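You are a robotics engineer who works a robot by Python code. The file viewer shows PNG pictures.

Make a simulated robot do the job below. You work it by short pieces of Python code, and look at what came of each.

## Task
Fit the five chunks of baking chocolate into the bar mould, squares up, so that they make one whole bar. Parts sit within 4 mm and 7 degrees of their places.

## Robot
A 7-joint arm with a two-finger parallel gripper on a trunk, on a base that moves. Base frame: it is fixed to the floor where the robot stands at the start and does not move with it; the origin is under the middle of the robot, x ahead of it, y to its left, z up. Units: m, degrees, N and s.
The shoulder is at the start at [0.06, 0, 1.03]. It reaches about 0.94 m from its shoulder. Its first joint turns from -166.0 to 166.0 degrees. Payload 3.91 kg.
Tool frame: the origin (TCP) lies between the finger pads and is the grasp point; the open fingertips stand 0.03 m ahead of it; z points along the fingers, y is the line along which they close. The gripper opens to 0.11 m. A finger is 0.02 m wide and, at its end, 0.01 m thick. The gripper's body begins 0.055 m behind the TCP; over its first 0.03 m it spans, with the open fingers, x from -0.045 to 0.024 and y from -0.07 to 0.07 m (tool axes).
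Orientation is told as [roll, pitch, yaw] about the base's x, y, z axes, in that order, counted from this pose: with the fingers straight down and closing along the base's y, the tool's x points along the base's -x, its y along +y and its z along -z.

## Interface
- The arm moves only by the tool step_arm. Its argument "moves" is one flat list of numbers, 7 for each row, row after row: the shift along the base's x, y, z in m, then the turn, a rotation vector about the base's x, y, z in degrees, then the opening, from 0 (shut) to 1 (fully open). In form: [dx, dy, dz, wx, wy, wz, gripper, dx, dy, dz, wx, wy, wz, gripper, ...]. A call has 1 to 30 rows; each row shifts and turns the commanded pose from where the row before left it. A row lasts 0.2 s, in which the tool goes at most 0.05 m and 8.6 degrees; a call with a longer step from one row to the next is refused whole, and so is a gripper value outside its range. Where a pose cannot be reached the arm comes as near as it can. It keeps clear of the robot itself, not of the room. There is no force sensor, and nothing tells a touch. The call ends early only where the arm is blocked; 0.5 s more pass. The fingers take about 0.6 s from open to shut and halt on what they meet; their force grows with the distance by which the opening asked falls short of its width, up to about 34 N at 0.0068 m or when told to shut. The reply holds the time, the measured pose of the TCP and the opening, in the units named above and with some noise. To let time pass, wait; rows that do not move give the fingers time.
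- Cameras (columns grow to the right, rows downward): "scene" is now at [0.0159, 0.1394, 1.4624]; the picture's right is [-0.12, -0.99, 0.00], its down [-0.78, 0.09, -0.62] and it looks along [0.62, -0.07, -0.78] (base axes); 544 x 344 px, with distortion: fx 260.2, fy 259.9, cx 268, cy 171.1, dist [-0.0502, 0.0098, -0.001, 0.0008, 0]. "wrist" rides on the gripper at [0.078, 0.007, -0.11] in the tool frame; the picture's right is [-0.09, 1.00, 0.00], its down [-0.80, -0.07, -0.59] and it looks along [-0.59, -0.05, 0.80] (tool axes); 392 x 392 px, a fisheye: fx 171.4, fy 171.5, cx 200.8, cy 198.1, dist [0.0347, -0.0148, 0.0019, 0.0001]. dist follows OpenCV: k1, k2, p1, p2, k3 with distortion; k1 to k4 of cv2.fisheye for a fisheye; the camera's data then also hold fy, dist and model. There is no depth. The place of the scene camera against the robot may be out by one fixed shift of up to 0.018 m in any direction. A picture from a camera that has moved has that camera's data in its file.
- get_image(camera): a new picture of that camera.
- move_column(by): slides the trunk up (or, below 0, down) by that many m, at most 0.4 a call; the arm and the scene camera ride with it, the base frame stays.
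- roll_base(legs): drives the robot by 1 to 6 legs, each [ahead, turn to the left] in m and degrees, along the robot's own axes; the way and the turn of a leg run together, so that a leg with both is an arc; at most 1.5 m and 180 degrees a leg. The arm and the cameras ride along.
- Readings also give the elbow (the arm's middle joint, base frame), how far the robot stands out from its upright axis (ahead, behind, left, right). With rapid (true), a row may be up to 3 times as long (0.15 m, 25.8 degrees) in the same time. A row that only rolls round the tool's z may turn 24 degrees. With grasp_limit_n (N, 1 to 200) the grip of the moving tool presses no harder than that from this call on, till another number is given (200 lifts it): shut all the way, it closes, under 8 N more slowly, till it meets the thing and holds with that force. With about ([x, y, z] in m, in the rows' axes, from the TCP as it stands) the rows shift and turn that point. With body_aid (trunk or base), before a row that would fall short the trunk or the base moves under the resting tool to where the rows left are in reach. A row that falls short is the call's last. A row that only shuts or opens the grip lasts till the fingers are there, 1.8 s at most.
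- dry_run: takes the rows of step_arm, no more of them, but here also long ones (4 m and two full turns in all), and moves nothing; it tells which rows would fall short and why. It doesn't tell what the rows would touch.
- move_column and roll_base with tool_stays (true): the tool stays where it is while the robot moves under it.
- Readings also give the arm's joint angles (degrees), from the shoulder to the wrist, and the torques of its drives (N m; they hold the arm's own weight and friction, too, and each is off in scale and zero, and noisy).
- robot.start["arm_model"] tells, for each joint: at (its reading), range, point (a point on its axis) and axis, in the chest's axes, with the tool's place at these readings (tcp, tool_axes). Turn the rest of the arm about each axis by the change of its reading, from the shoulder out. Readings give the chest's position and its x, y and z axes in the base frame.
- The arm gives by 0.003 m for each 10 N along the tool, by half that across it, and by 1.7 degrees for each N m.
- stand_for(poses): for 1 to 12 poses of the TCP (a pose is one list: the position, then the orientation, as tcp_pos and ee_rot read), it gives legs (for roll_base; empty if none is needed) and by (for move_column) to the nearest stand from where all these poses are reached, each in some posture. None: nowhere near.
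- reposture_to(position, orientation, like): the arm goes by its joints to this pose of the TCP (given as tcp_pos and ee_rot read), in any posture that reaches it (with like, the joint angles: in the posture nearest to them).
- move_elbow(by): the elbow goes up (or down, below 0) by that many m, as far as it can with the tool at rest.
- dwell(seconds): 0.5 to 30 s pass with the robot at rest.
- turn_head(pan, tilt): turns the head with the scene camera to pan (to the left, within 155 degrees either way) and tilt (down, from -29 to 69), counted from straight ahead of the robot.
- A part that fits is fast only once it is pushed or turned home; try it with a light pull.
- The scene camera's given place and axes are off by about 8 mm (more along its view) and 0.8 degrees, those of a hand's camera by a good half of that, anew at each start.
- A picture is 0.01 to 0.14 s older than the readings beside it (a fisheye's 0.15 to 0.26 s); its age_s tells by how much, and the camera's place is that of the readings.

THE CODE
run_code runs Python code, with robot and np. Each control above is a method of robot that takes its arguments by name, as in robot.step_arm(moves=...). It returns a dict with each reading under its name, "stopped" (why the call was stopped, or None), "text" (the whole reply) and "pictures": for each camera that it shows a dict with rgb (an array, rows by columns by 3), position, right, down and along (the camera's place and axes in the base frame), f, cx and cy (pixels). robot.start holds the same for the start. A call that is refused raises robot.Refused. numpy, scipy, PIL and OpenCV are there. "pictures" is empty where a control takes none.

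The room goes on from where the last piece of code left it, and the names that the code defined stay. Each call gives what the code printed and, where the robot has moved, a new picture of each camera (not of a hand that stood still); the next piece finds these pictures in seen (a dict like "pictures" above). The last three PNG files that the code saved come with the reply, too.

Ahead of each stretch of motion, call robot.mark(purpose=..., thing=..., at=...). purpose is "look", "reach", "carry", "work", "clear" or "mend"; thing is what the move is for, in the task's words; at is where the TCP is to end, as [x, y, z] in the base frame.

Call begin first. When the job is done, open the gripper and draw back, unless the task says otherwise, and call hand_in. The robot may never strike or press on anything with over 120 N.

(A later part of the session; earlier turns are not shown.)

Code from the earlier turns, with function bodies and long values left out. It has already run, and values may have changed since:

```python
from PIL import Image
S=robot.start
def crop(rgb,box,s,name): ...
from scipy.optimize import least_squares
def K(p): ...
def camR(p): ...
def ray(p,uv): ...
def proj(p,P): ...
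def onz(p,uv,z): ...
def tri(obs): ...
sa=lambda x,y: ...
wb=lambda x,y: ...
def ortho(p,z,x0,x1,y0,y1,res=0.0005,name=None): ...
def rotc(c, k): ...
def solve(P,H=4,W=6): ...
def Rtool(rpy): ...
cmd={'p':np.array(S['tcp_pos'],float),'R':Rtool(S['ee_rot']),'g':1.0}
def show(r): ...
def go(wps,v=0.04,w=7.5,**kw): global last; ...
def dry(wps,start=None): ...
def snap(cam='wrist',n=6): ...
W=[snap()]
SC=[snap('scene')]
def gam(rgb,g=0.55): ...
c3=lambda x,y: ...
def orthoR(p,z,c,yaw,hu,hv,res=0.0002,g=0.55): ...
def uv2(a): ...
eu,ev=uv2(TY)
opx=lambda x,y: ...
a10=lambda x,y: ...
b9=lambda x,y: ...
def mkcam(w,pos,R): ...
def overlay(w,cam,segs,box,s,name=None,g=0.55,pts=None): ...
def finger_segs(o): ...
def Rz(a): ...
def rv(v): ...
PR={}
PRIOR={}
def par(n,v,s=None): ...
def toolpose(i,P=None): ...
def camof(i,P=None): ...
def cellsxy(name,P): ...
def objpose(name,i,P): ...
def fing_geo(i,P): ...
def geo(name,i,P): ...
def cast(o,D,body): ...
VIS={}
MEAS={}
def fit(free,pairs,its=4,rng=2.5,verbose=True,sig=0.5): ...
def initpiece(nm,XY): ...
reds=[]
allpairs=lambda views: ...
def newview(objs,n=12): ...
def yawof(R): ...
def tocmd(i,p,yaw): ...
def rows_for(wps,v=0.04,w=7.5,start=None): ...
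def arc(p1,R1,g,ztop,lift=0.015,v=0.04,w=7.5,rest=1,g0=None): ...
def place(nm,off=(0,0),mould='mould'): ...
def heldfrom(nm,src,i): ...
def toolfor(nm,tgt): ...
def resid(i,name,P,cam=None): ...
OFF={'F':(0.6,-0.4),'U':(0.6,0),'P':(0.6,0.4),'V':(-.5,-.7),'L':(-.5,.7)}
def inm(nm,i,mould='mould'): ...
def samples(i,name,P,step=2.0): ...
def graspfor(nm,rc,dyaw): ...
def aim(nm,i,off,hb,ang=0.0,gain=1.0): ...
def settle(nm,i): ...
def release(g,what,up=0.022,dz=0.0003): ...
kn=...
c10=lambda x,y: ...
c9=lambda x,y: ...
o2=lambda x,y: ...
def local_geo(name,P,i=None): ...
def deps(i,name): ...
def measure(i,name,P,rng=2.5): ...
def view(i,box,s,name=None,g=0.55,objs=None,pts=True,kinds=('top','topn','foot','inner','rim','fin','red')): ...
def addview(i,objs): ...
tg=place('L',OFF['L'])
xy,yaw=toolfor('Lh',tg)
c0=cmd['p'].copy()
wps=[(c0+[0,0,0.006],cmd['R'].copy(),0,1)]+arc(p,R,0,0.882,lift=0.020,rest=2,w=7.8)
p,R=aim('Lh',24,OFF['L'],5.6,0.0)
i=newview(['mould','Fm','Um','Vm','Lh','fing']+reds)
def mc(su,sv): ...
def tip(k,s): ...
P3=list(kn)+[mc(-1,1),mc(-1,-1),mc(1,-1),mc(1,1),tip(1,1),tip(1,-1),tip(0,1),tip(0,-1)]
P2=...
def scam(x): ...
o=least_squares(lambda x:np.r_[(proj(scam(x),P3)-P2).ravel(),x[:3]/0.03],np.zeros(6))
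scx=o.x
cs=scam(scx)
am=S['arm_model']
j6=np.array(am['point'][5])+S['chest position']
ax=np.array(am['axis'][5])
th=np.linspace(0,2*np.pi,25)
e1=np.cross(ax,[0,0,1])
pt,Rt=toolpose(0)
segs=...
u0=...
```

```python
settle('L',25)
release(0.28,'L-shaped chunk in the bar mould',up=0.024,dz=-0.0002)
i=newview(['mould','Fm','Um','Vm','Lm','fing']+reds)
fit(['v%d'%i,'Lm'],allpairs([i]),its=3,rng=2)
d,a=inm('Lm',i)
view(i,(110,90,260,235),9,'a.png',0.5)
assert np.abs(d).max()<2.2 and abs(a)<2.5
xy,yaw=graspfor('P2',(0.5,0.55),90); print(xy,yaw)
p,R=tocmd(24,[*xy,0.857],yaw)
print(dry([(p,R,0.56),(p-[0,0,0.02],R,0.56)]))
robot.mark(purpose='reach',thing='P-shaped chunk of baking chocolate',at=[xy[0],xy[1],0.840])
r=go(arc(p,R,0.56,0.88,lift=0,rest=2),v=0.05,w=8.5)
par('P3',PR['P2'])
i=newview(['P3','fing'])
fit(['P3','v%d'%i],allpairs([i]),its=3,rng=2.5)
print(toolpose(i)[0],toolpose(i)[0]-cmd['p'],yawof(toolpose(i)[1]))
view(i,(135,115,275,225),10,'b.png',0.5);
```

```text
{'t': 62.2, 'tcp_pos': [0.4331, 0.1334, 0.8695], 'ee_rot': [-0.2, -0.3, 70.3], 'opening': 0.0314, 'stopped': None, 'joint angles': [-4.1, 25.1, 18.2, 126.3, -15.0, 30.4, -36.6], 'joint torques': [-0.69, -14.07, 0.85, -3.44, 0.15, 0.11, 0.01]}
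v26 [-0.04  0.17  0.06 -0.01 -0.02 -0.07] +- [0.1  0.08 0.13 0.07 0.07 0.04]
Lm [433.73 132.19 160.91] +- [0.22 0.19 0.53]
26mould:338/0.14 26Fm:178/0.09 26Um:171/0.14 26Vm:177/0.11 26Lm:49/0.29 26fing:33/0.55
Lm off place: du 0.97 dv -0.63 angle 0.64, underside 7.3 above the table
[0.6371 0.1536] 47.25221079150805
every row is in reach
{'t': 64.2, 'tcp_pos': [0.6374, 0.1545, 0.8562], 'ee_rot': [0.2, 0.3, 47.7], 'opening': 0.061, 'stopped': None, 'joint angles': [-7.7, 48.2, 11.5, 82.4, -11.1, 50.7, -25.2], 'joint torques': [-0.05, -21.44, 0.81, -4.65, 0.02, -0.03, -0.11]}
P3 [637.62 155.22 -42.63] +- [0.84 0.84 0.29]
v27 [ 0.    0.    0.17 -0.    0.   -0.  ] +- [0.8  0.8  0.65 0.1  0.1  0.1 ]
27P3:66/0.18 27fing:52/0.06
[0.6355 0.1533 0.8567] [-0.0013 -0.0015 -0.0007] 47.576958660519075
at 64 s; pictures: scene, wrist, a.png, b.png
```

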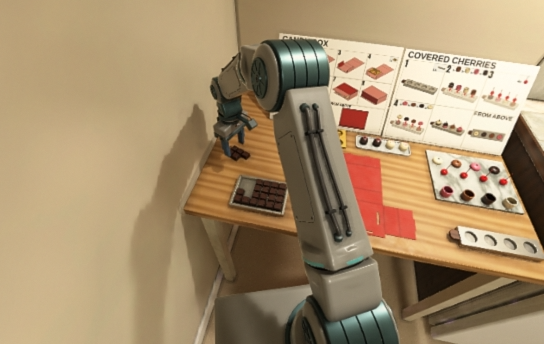

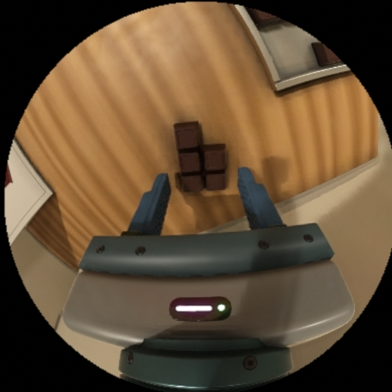

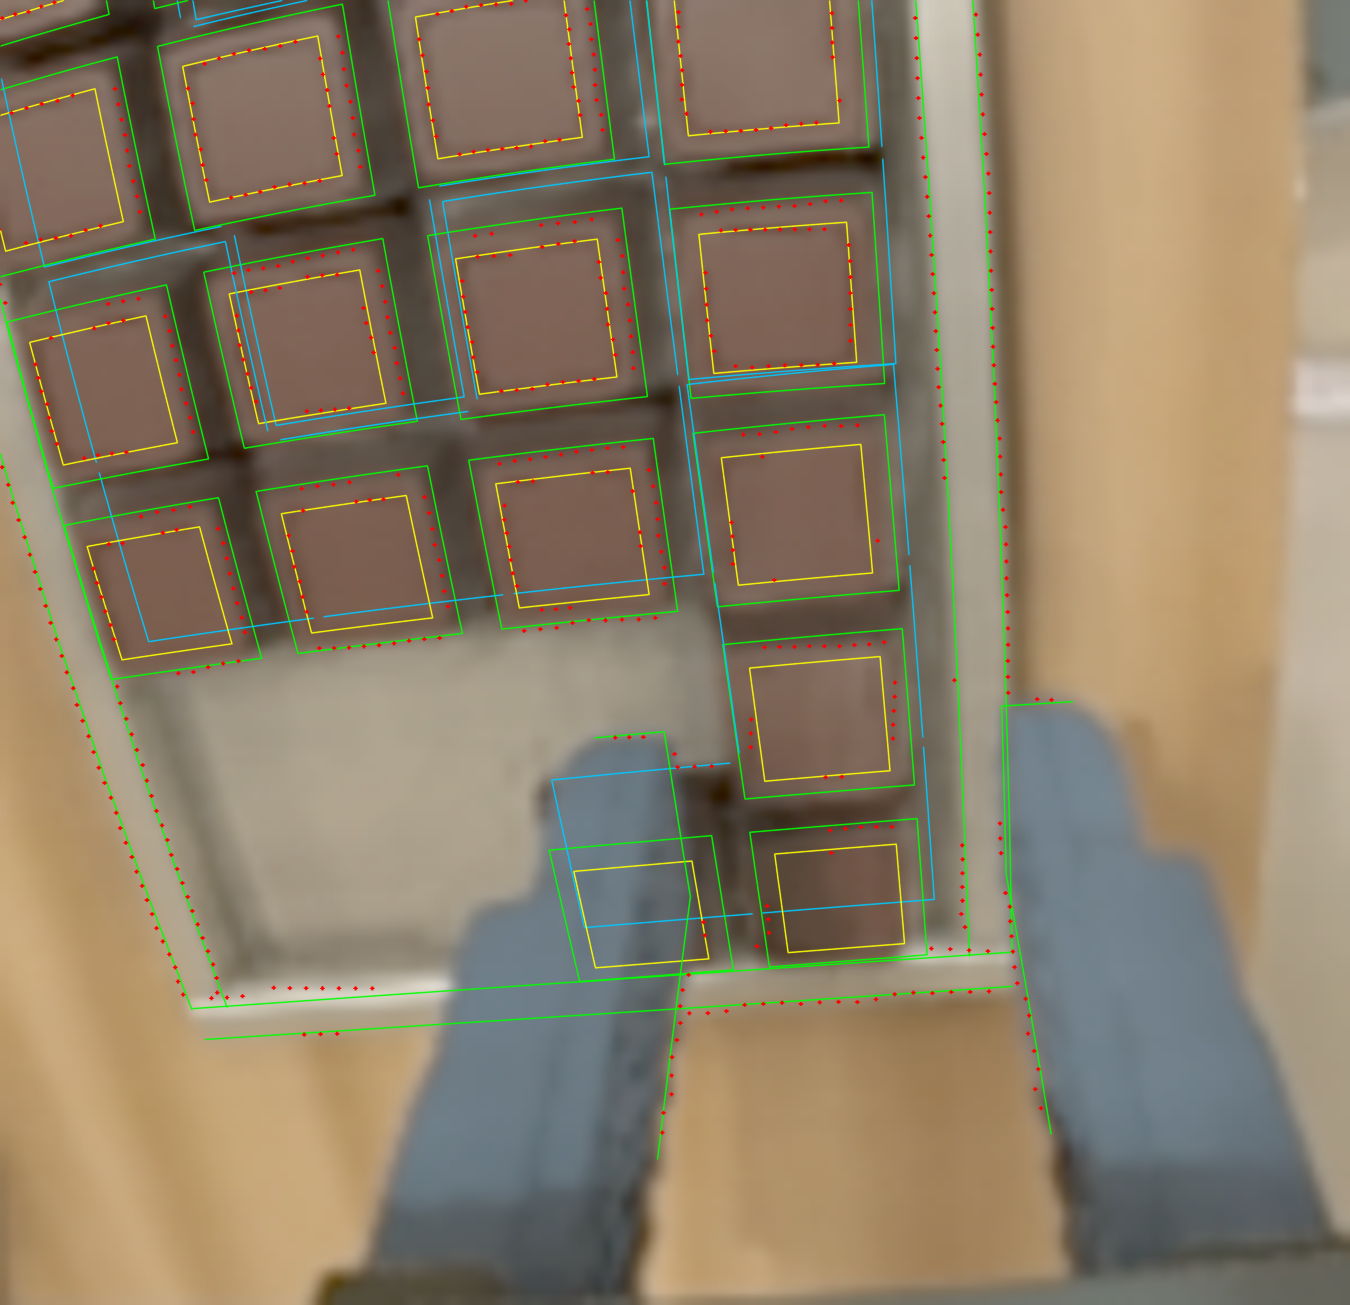

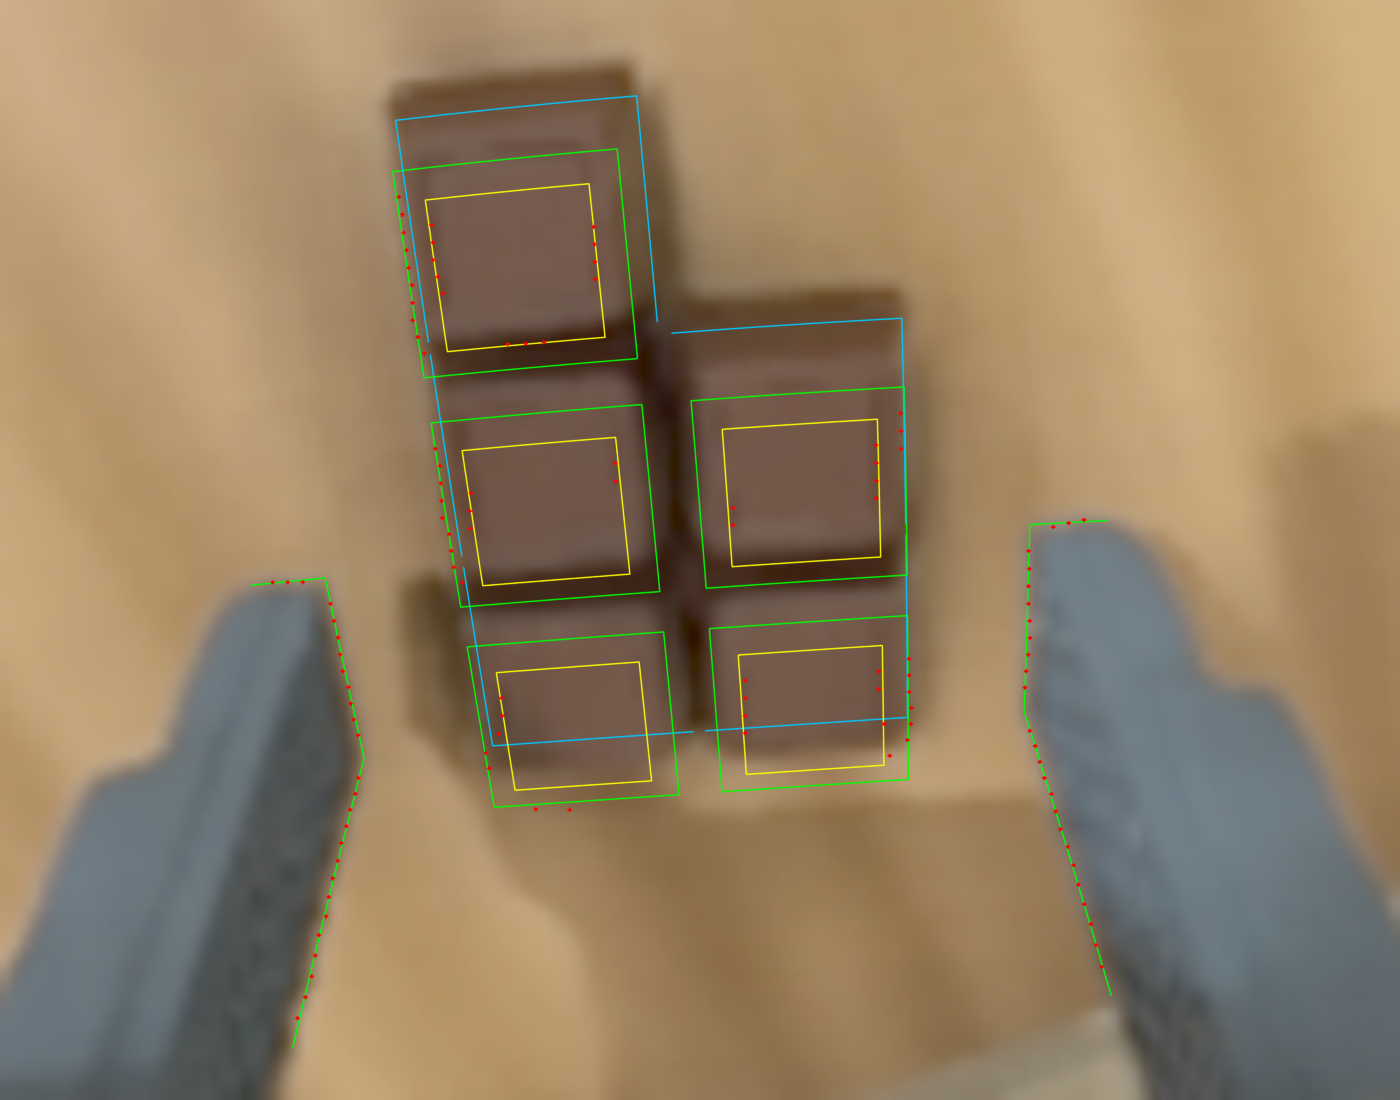

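```python
PR['P3'][:2]-=3.2*np.array([np.cos(np.radians(47.5)),np.sin(np.radians(47.5))]); PR['v27'][:]=0
fit(['P3','v27'],allpairs([27]),its=3,rng=2)
print(toolpose(27)[0],toolpose(27)[0]-cmd['p'])
view(27,(135,115,275,225),10,'b.png',0.5);
VIS[27]=['P3','fing','mould','Lm','Um']
view(27,(220,0,380,110),9,'a.png',0.5);
```

```text
P3 [635.3  152.52 -42.7 ] +- [0.81 0.81 0.22]
v27 [ 0.    0.    0.72 -0.02  0.02  0.  ] +- [0.8  0.8  0.36 0.1  0.1  0.1 ]
27P3:162/0.20 27fing:52/0.06
[0.6355 0.1533 0.8572] [-0.0013 -0.0015 -0.0002]
at 64 s; pictures: b.png, a.png
```

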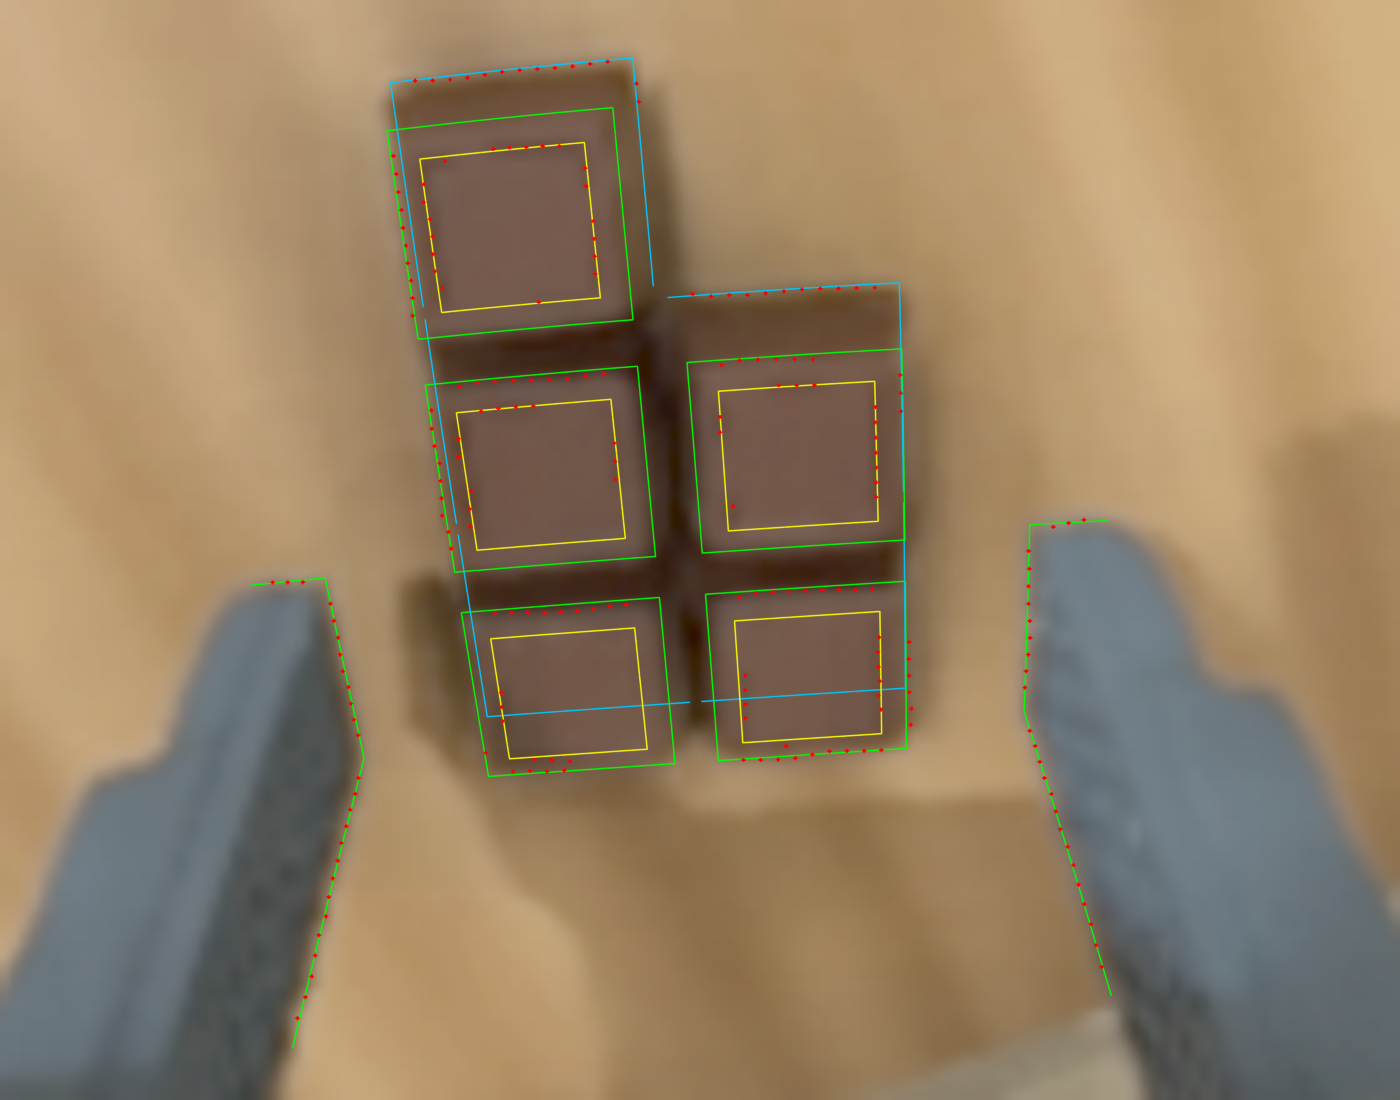

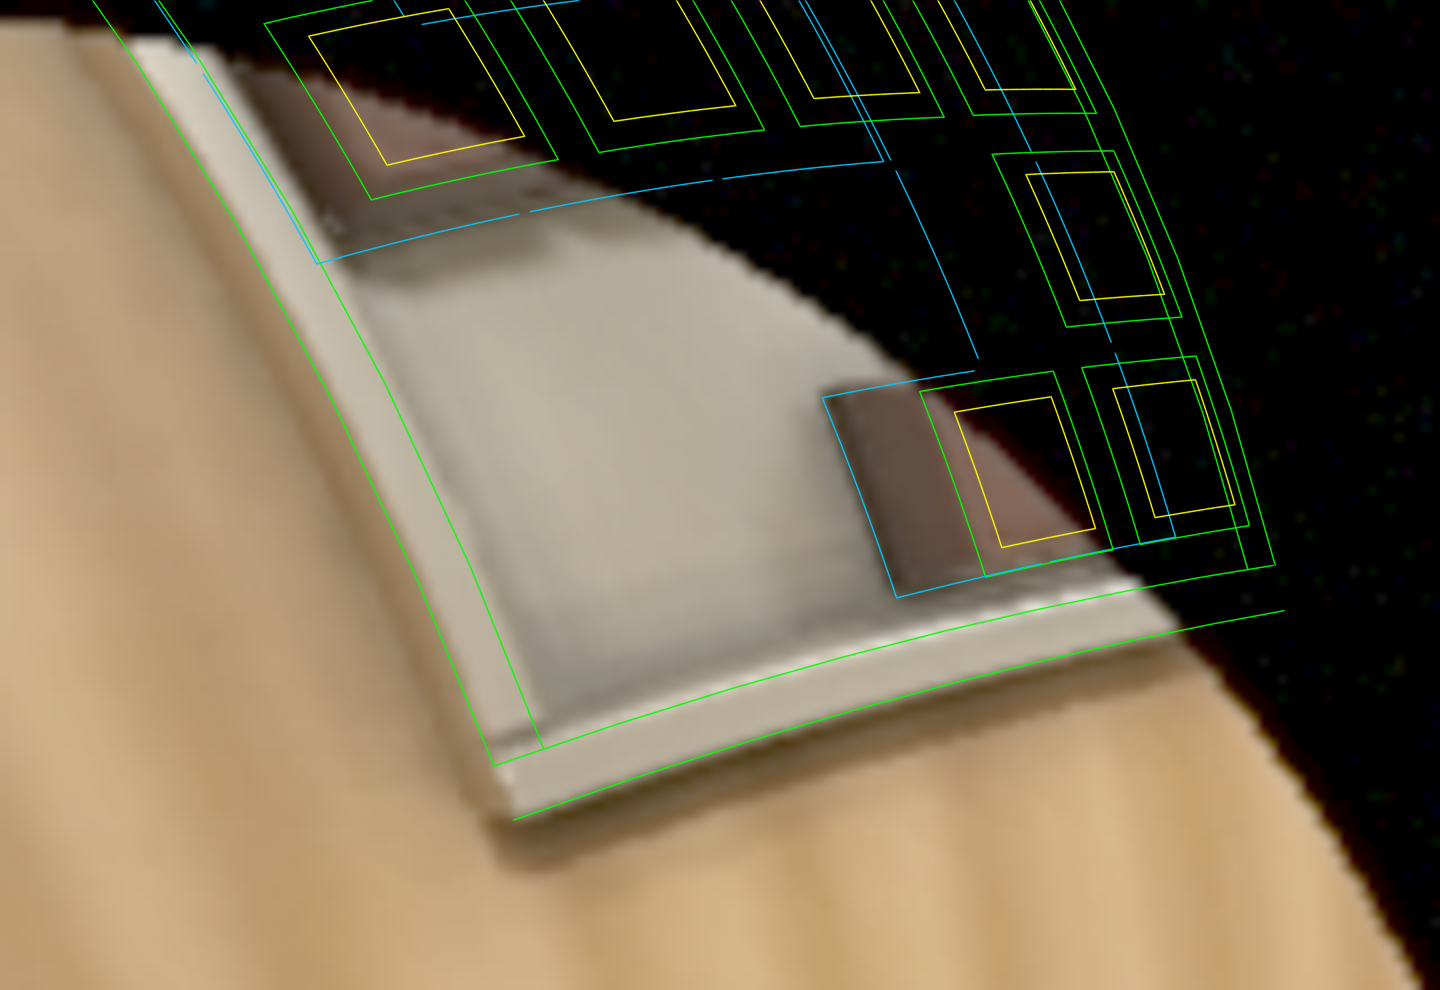

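```python
for k,n in[(4,'F3'),(8,'U2'),(13,'V2'),(17,'V5')]:
    keep=VIS[k]; addview(k,[n,'fing'])
    PRIOR['v%d'%k]=(np.zeros(6),np.array([.8,.8,2,.1,.1,.1]))
    fit(['v%d'%k,n],[(k,n)],its=3,rng=1.8,verbose=False)
    print(k,n,W[k]['opening'],'tcp above table',toolpose(k)[0][2]*1000-PR['zt'][0], 'cmd',W[k]['cmd']['p'][2]*1000-PR['zt'][0],np.median(np.abs(resid(k,n,PR))),len(MEAS[(k,n)]))
    VIS[k]=keep
```

```text
4 F3 0.0464 tcp above table 34.23412978980457 cmd 33.76965083958032 0.18296021714527264 153
8 U2 0.0687 tcp above table 37.59214540790708 cmd 38.31673336063602 0.17600239503053658 167
13 V2 0.0682 tcp above table 38.070169609000345 cmd 39.21551945128601 0.21834017133264003 143
17 V5 0.0704 tcp above table 32.59820538046961 cmd 33.06006645272362 0.18593861235297363 151
at 64 s; pictures: none, as the robot has not moved
```

```python
VIS[27]=['P3','fing']
xy,yaw=graspfor('P3',(0.5,0.56),90)
p,R=tocmd(27,[*xy,0.8400],yaw); print(p-cmd['p'])
robot.mark(purpose='reach',thing='P-shaped chunk of baking chocolate',at=[xy[0],xy[1],0.840])
r=go([(p+[0,0,0.006],R,cmd['g'],1),(p,R,cmd['g'],1),(p,R,cmd['g'],1)])
r=go([(p,R,0,1),(p,R,0,1)],grasp_limit_n=15)
par('P4',PR['P3'])
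i=newview(['P4','fing'])
fit(['P4','v%d'%i],allpairs([i]),its=3,rng=2.5)
print(toolpose(i)[0],yawof(toolpose(i)[1]))
heldfrom('Ph','P4',i)
a=view(i,(150,120,265,220),8,None,0.5)
tg=place('P',(0.9,-0.3)); xy,yaw=toolfor('Ph',tg)
robot.mark(purpose='carry',thing='P-shaped chunk into the bar mould',at=[xy[0],xy[1],0.854])
r=go([(p+[0,0,0.003],R,0,1),(p+[0,0,0.009],R,0,1),(p+[0,0,0.009],R,0,1)])
j=newview(['Ph','fing'])
PRIOR['Ph']=(PR['Ph'].copy(),np.array([2,1,2,1,1,3]))
fit(['Ph'],allpairs([j]),its=3,rng=2)
b=view(j,(150,120,265,220),8,None,0.5)
Image.fromarray(np.hstack([a,b])).save('a.png')
```

```text
[-0.0012 -0.0019 -0.0172]
{'t': 65.0, 'tcp_pos': [0.6377, 0.1532, 0.8387], 'ee_rot': [0.1, 0.2, 47.2], 'opening': 0.061, 'stopped': None, 'joint angles': [-7.7, 49.5, 11.1, 83.0, -11.2, 48.8, -24.7], 'joint torques': [-0.67, -22.09, 0.89, -4.49, 0.04, 0.0, -0.04]}
{'t': 66.3, 'tcp_pos': [0.6378, 0.153, 0.8386], 'ee_rot': [0.0, 0.2, 47.2], 'opening': 0.0441, 'stopped': None, 'joint angles': [-7.7, 49.5, 11.1, 82.9, -11.3, 48.8, -24.7], 'joint torques': [-0.02, -21.0, 0.7, -4.62, 0.04, 0.13, -0.08]}
P4 [637.17 152.26 -42.7 ] +- [0.81 0.81 0.2 ]
v28 [-0.    0.   -0.06 -0.01  0.   -0.  ] +- [0.8  0.8  0.28 0.1  0.1  0.1 ]
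28P4:169/0.20 28fing:22/0.12
[0.6363 0.1517 0.84  ] 47.11381838354232
Ph [  1.1845  -0.2339 -89.8118 -38.5197   0.       0.    ]
{'t': 67.1, 'tcp_pos': [0.636, 0.1516, 0.8476], 'ee_rot': [0.0, 0.2, 47.2], 'opening': 0.0441, 'stopped': None, 'joint angles': [-7.7, 48.7, 11.2, 83.0, -11.1, 49.6, -24.8], 'joint torques': [-0.1, -21.26, 0.8, -4.96, 0.04, 0.06, -0.08]}
Ph [  1.22  -0.12 -89.71 -38.46   0.37  -0.28] +- [0.2  0.18 0.21 0.29 0.57 0.44]
29Ph:155/0.15 29fing:21/0.13
at 67 s; pictures: scene, wrist, a.png
```

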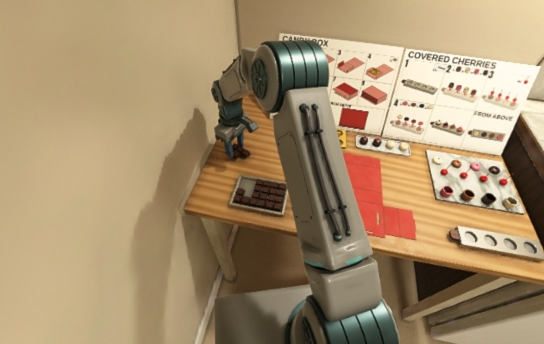

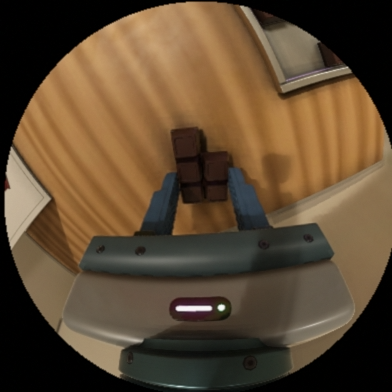

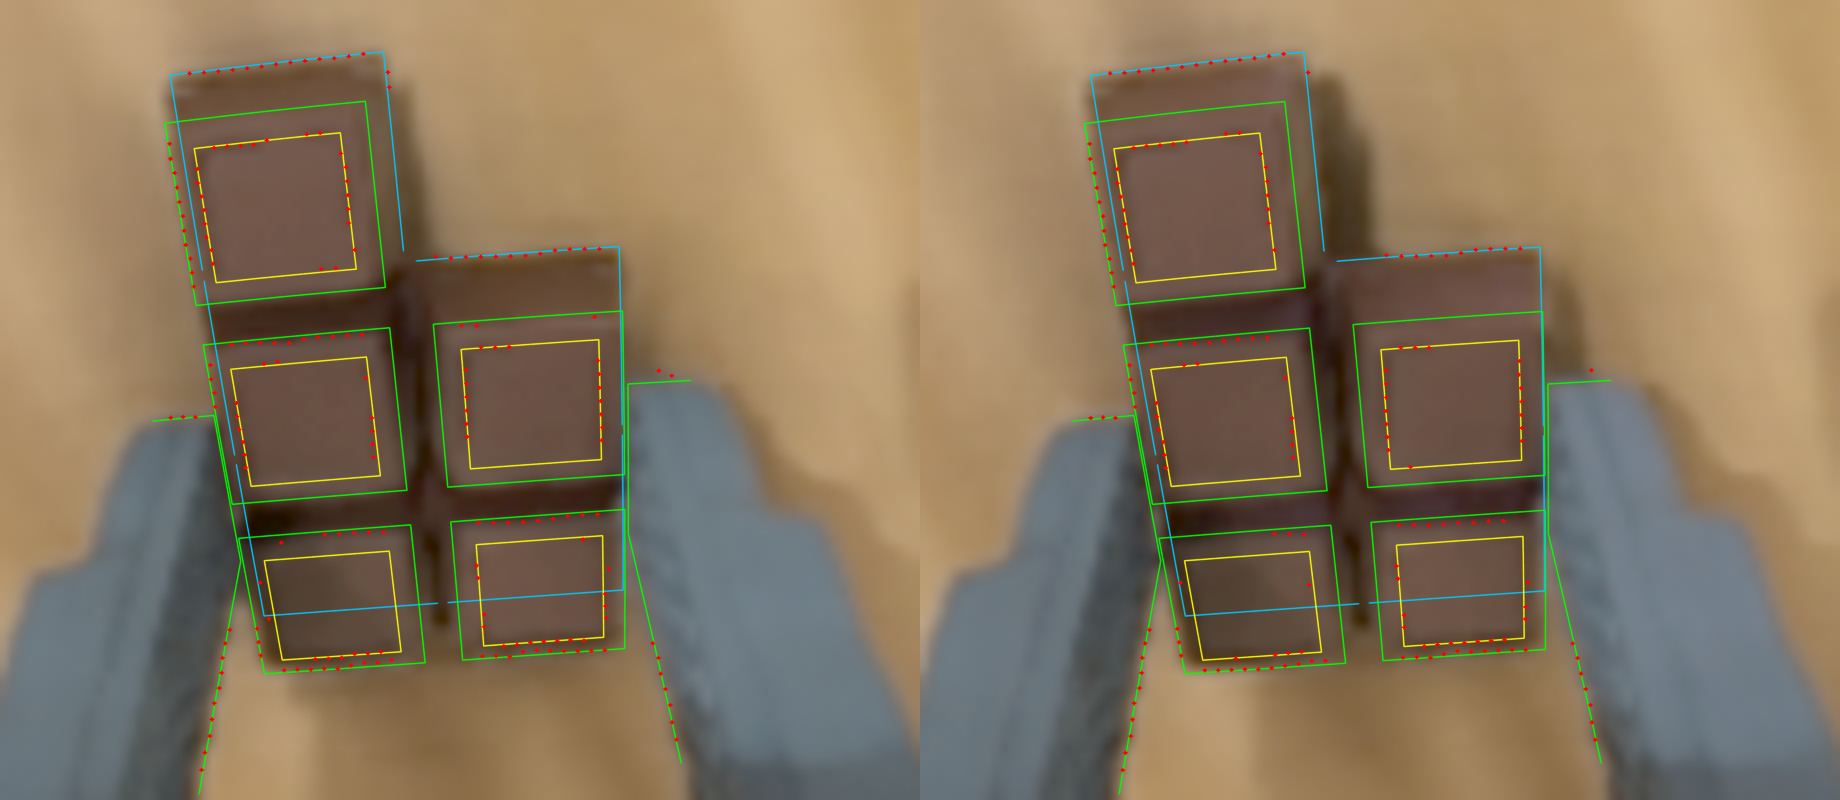

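```python
PR['Ph'][4:]=0; PRIOR['Ph']=(PR['Ph'].copy(),np.array([1,1,1,0.5,.5,.5]))
OFF['P']=(0.9,-0.35)
tg=place('P',OFF['P']); xy,yaw=toolfor('Ph',tg); print(tg,xy,yaw)
p,R=tocmd(19,[*xy,0.8668],yaw)
r=go(arc(p,R,0,0.874,lift=0.007,rest=2,v=0.025,w=6.5),v=0.05,w=8.5)
i=newview(['mould','Fm','Um','Vm','Lm','Ph','fing']+reds)
fit(['v%d'%i,'Ph','Lm','Um','Vm'],allpairs([i]),its=3,rng=2)
for n in('Ph','Lm','Um','Vm'): inm(n,i)
print(toolpose(i)[0]-cmd['p'],yawof(toolpose(i)[1]))
view(i,(115,80,265,225),10,'a.png',0.5);
```

```text
[ 494.284   123.5219 -109.731 ] [0.4932 0.1241] -20.016845305319578
{'t': 70.2, 'tcp_pos': [0.4938, 0.1251, 0.8656], 'ee_rot': [0.0, 0.0, -20.1], 'opening': 0.0441, 'stopped': None, 'joint angles': [-19.9, 30.2, -4.8, 115.7, 4.5, 34.1, 32.1], 'joint torques': [-0.14, -15.46, -0.64, -4.04, 0.01, 0.02, -0.11]}
v30 [ 1.09 -0.38 -1.25 -0.02 -0.03 -0.03] +- [0.08 0.09 0.14 0.06 0.08 0.03]
Ph [  1.24  -0.35 -89.76 -38.46  -0.17  -0.25] +- [0.18 0.16 0.21 0.26 0.39 0.3 ]
Lm [434.78 132.45 159.22] +- [0.07 0.08 0.14]
Um [470.57  93.87  70.09] +- [0.08 0.12 0.21]
Vm [ 423.73   35.03 -110.37] +- [0.12 0.11 0.17]
30mould:291/0.12 30Fm:122/0.13 30Um:113/0.11 30Vm:138/0.14 30Lm:178/0.12 30Ph:154/0.14 30fing:17/0.09 30red0:13/0.19 30red1:8/0.10 30red2:14/0.17
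Ph off place: du 1.35 dv -0.35 angle -0.14, underside 26.4 above the table
Lm off place: du 1.88 dv -0.03 angle -1.05, underside 7.3 above the table
Um off place: du 0.59 dv -0.27 angle -0.18, underside 7.3 above the table
Vm off place: du 0.37 dv 0.54 angle -0.64, underside 7.3 above the table
[ 0.0004 -0.0008 -0.0005] -20.11569550602496
at 70 s; pictures: scene, wrist, a.png
```

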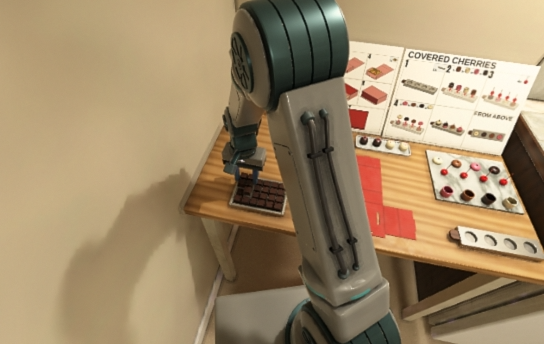

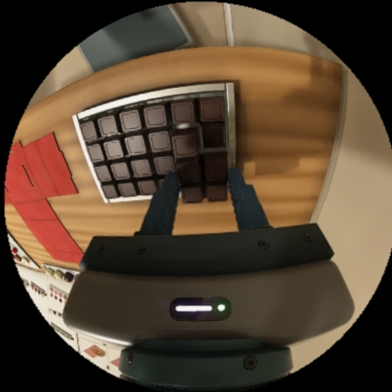

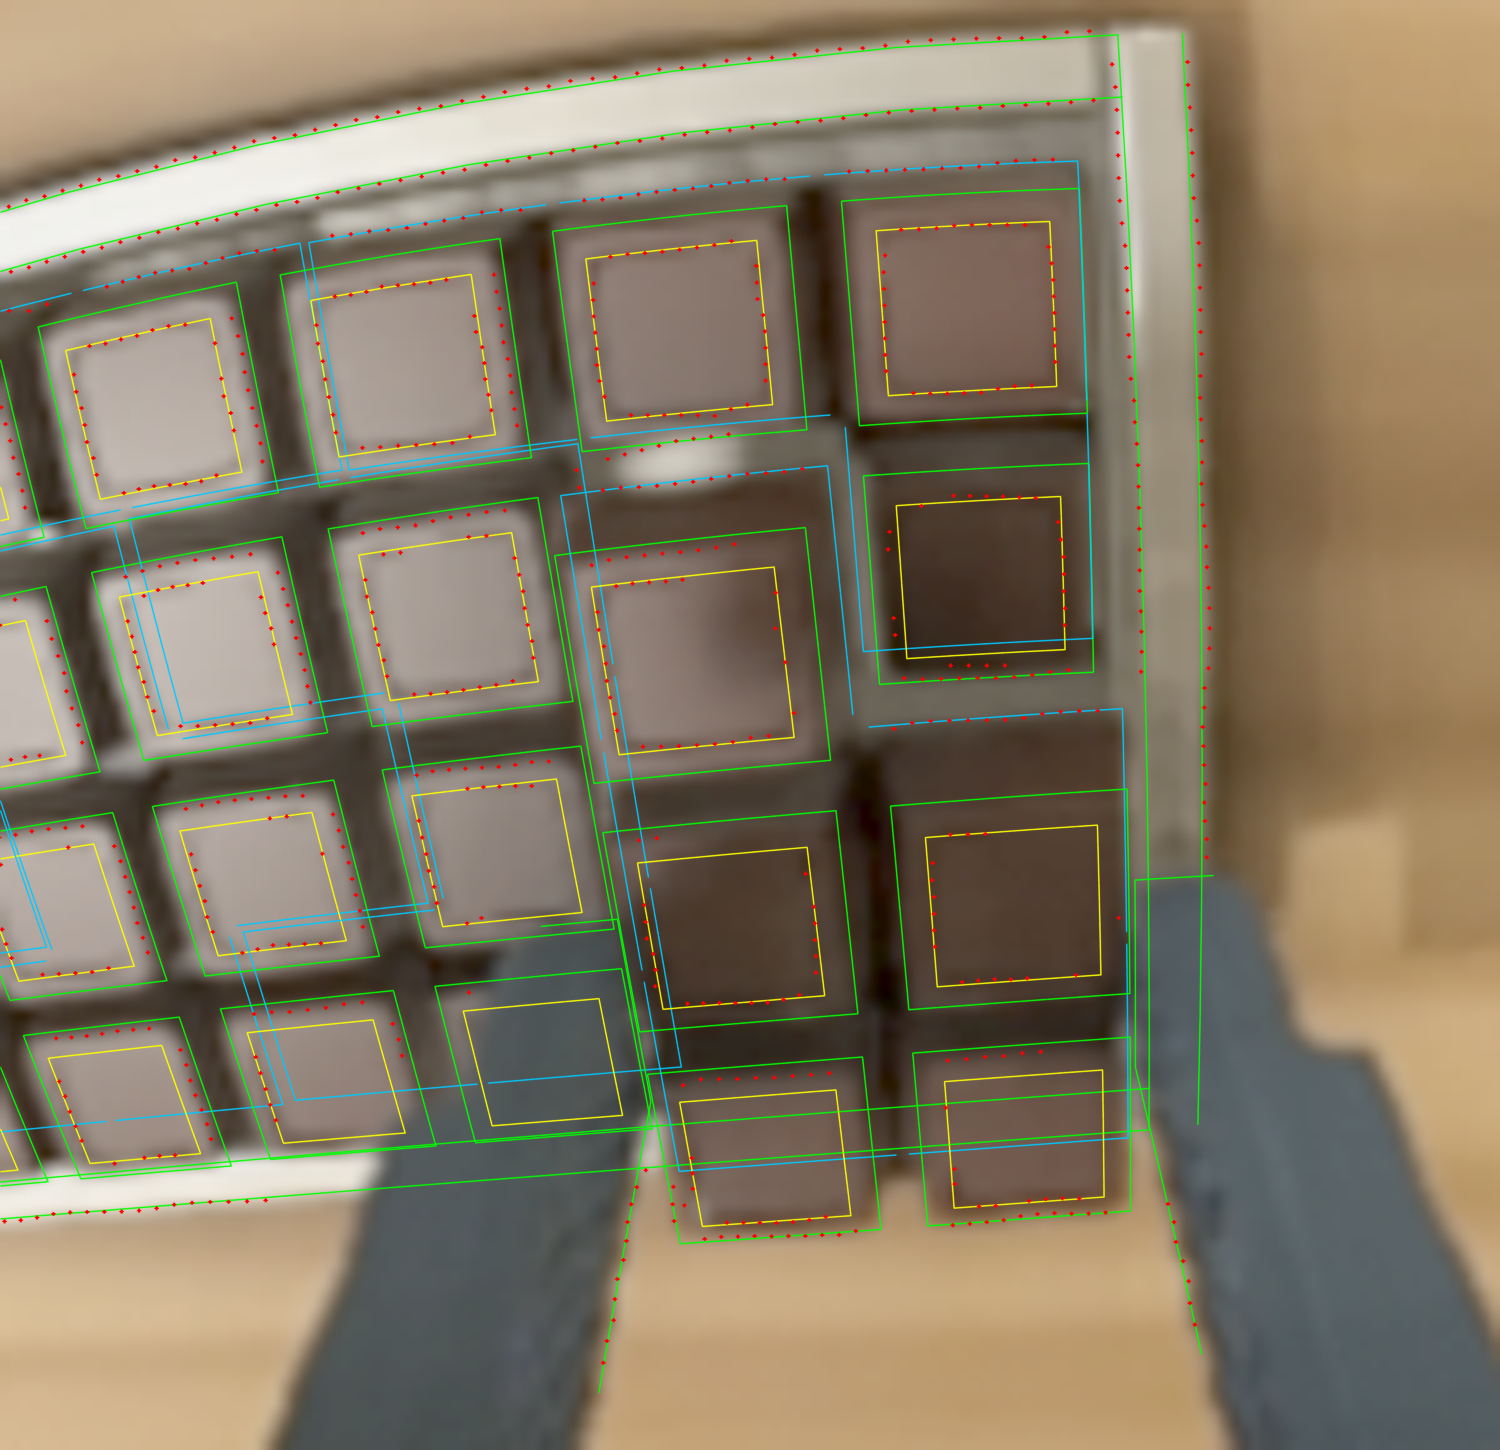

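```python
p1,R1=aim('Ph',30,(1.2,-0.25),8.5,0.0)
p2,_=aim('Ph',30,(-2.2,-0.25),8.5,0.0)
p3,_=aim('Ph',30,(0.8,-0.25),8.3,0.0)
r=go([(p1+[0,0,0.004],R1,0,1),(p1,R1,0,1),(p1,R1,0,1),(p2,R1,0,2),(p2,R1,0,2),(p3,R1,0,1),(p3,R1,0,2)])
PR['Lm'][:]=place('L',(0.2,0))
i=newview(['mould','Fm','Um','Vm','Lm','Ph','fing']+reds)
fit(['v%d'%i,'Ph','Lm','Um','Vm'],allpairs([i]),its=4,rng=2)
for n in('Ph','Lm','Um','Vm'): inm(n,i)
print(toolpose(i)[0]-cmd['p'],yawof(toolpose(i)[1]))
view(i,(115,80,265,225),10,'a.png',0.5);
```

```text
{'t': 72.3, 'tcp_pos': [0.4934, 0.1239, 0.8544], 'ee_rot': [0.0, 0.1, -19.9], 'opening': 0.0441, 'stopped': None, 'joint angles': [-19.6, 31.5, -4.6, 116.0, 4.7, 32.7, 31.8], 'joint torques': [-0.8, -16.01, -0.63, -3.48, 0.06, -0.01, -0.06]}
v31 [-0.75 -0.95 -1.14 -0.09  0.05 -0.08] +- [0.07 0.08 0.13 0.06 0.07 0.03]
Ph [  1.16  -0.21 -89.63 -38.32  -0.15  -0.18] +- [0.25 0.16 0.22 0.33 0.42 0.38]
Lm [433.   132.84 160.16] +- [0.08 0.08 0.16]
Um [470.57  93.85  70.13] +- [0.08 0.11 0.2 ]
Vm [ 423.65   34.88 -110.51] +- [0.1  0.1  0.14]
31mould:306/0.12 31Fm:132/0.14 31Um:120/0.10 31Vm:162/0.13 31Lm:129/0.14 31Ph:113/0.15 31fing:16/0.08 31red0:13/0.13 31red1:6/0.35 31red2:14/0.12
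Ph off place: du 0.32 dv -0.49 angle 0.12, underside 15.6 above the table
Lm off place: du 0.07 dv -0.27 angle -0.11, underside 7.3 above the table
Um off place: du 0.60 dv -0.28 angle -0.14, underside 7.3 above the table
Vm off place: du 0.34 dv 0.37 angle -0.78, underside 7.3 above the table
[-0.     -0.001  -0.0006] -19.97800158976845
at 72 s; pictures: scene, wrist, a.png
```

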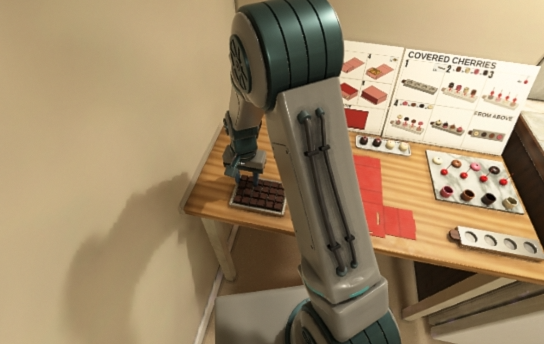

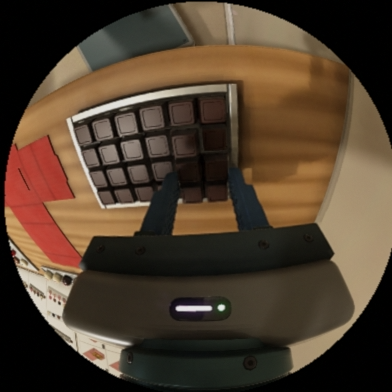

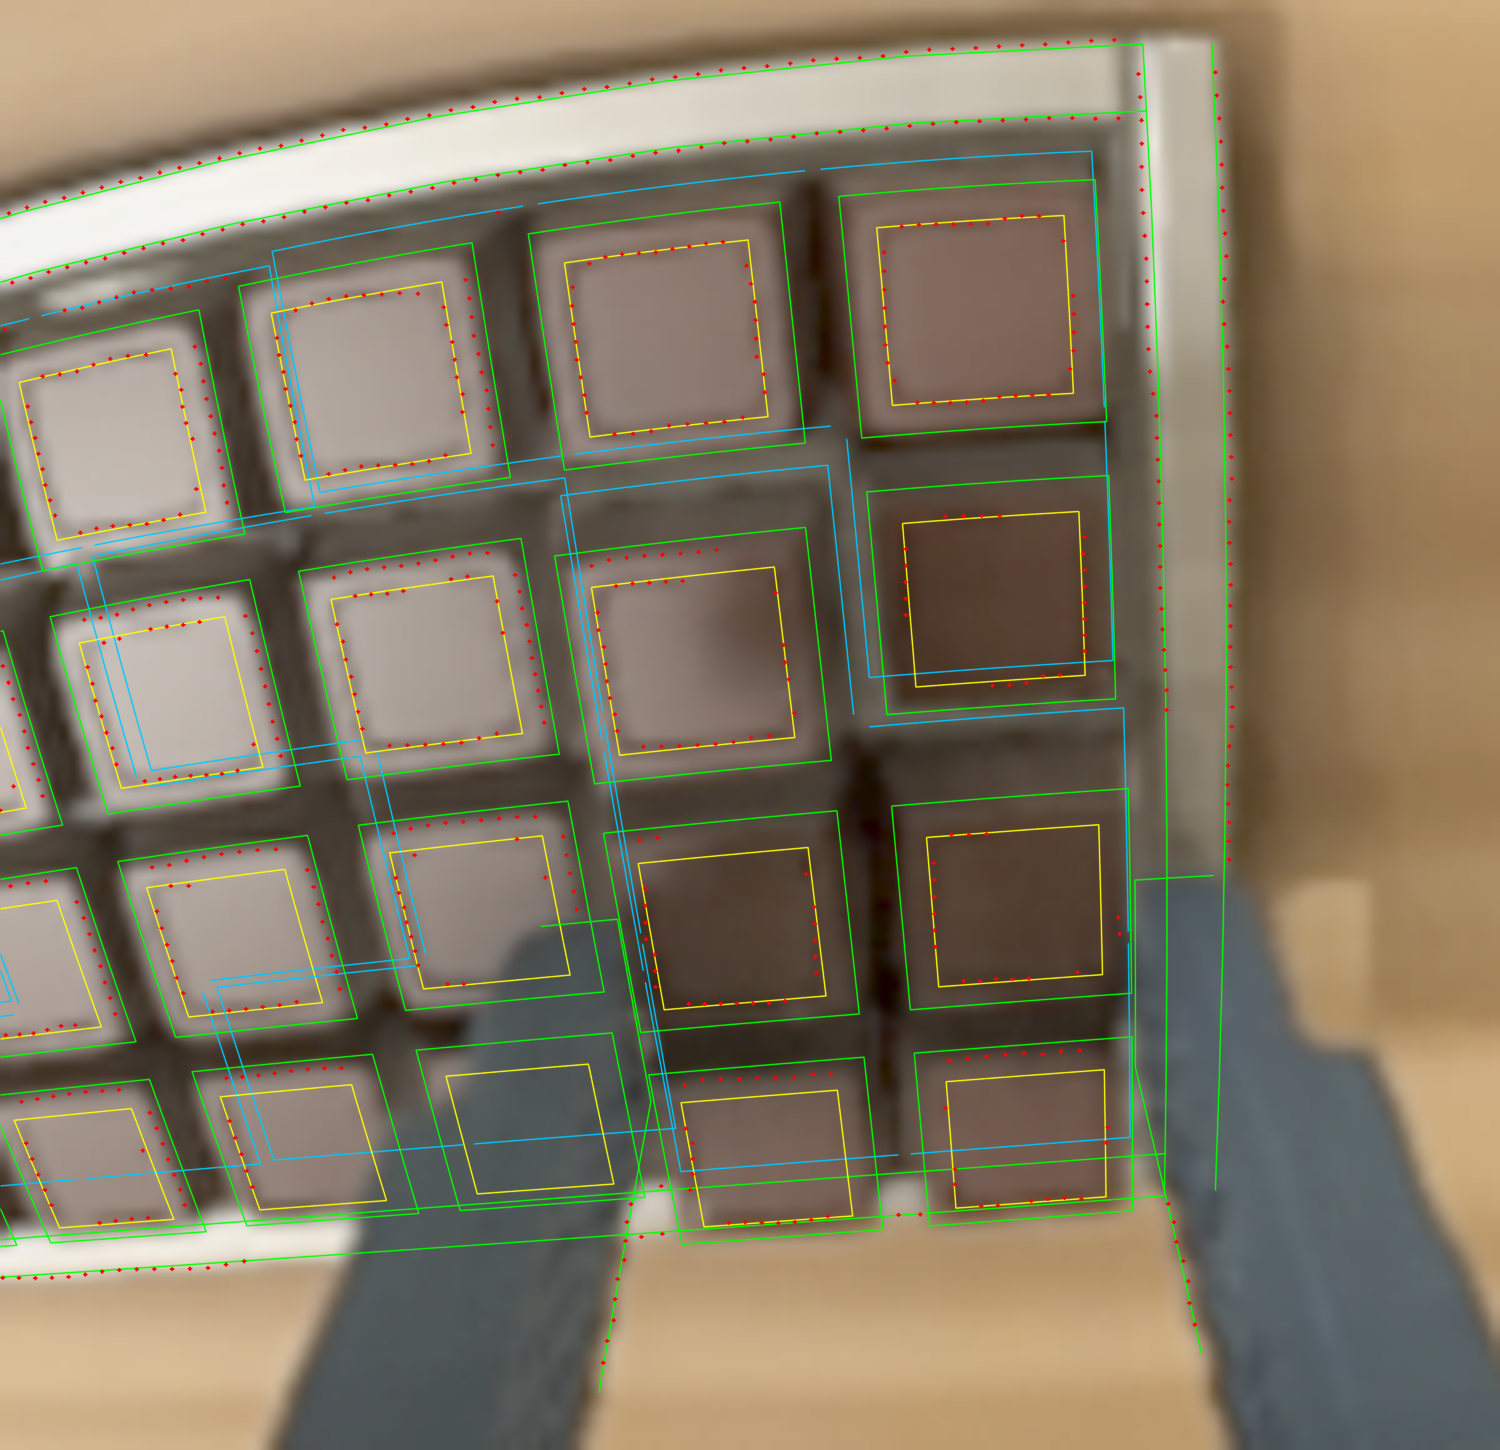

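```python
p,R=aim('Ph',31,(0.6,-0.25),7.6,0.0)
r=go([(p,R,0,1),(p,R,0,1)])
settle('P',31)
release(0.48,'P-shaped chunk in the bar mould',up=0.035,dz=0.0)
i=newview(['mould','Fm','Um','Vm','Lm','Pm','fing']+reds)
fit(['v%d'%i,'Pm','Lm','Um','Vm','Fm'],allpairs([i]),its=4,rng=2)
for n in('Pm','Lm','Um','Vm','Fm'): inm(n,i)
view(i,(80,70,260,205),9,'a.png',0.5)
crop(gam(W[i]['rgb'],0.5),(80,70,260,205),9,'b.png')
```

```text
{'t': 73.0, 'tcp_pos': [0.4935, 0.1241, 0.854], 'ee_rot': [0.0, 0.1, -19.9], 'opening': 0.0441, 'stopped': None, 'joint angles': [-19.7, 31.5, -4.6, 116.0, 4.7, 32.7, 31.8], 'joint torques': [-0.12, -15.46, -0.53, -4.07, 0.09, -0.06, -0.07]}
{'t': 74.5, 'tcp_pos': [0.4935, 0.1247, 0.8906], 'ee_rot': [0.0, 0.0, -19.9], 'opening': 0.0525, 'stopped': None, 'joint angles': [-20.1, 27.3, -5.1, 115.4, 4.1, 37.4, 32.3], 'joint torques': [0.39, -15.02, -0.42, -4.14, 0.06, 0.13, -0.1]}
v32 [-0.37 -0.31 -1.24 -0.   -0.06 -0.12] +- [0.12 0.12 0.17 0.07 0.08 0.04]
Pm [ 493.93  123.82 -109.64] +- [0.12 0.15 0.28]
Lm [432.99 132.91 160.13] +- [0.1  0.12 0.21]
Um [470.52  93.93  70.  ] +- [0.1  0.14 0.24]
Vm [ 423.68   35.08 -110.44] +- [0.14 0.14 0.21]
Fm [458.45  59.67  69.98] +- [0.11 0.14 0.28]
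32mould:303/0.12 32Fm:91/0.11 32Um:120/0.12 32Vm:106/0.12 32Lm:100/0.15 32Pm:88/0.16 32fing:51/0.13 32red0:14/0.13 32red1:12/0.09 32red2:14/0.13
Pm off place: du 0.46 dv -0.18 angle 0.09, underside 7.3 above the table
Lm off place: du 0.03 dv -0.21 angle -0.14, underside 7.3 above the table
Um off place: du 0.52 dv -0.23 angle -0.27, underside 7.3 above the table
Vm off place: du 0.30 dv 0.56 angle -0.71, underside 7.3 above the table
Fm off place: du 0.73 dv -0.55 angle -0.29, underside 7.3 above the table
at 75 s; pictures: scene, wrist, a.png, b.png
```

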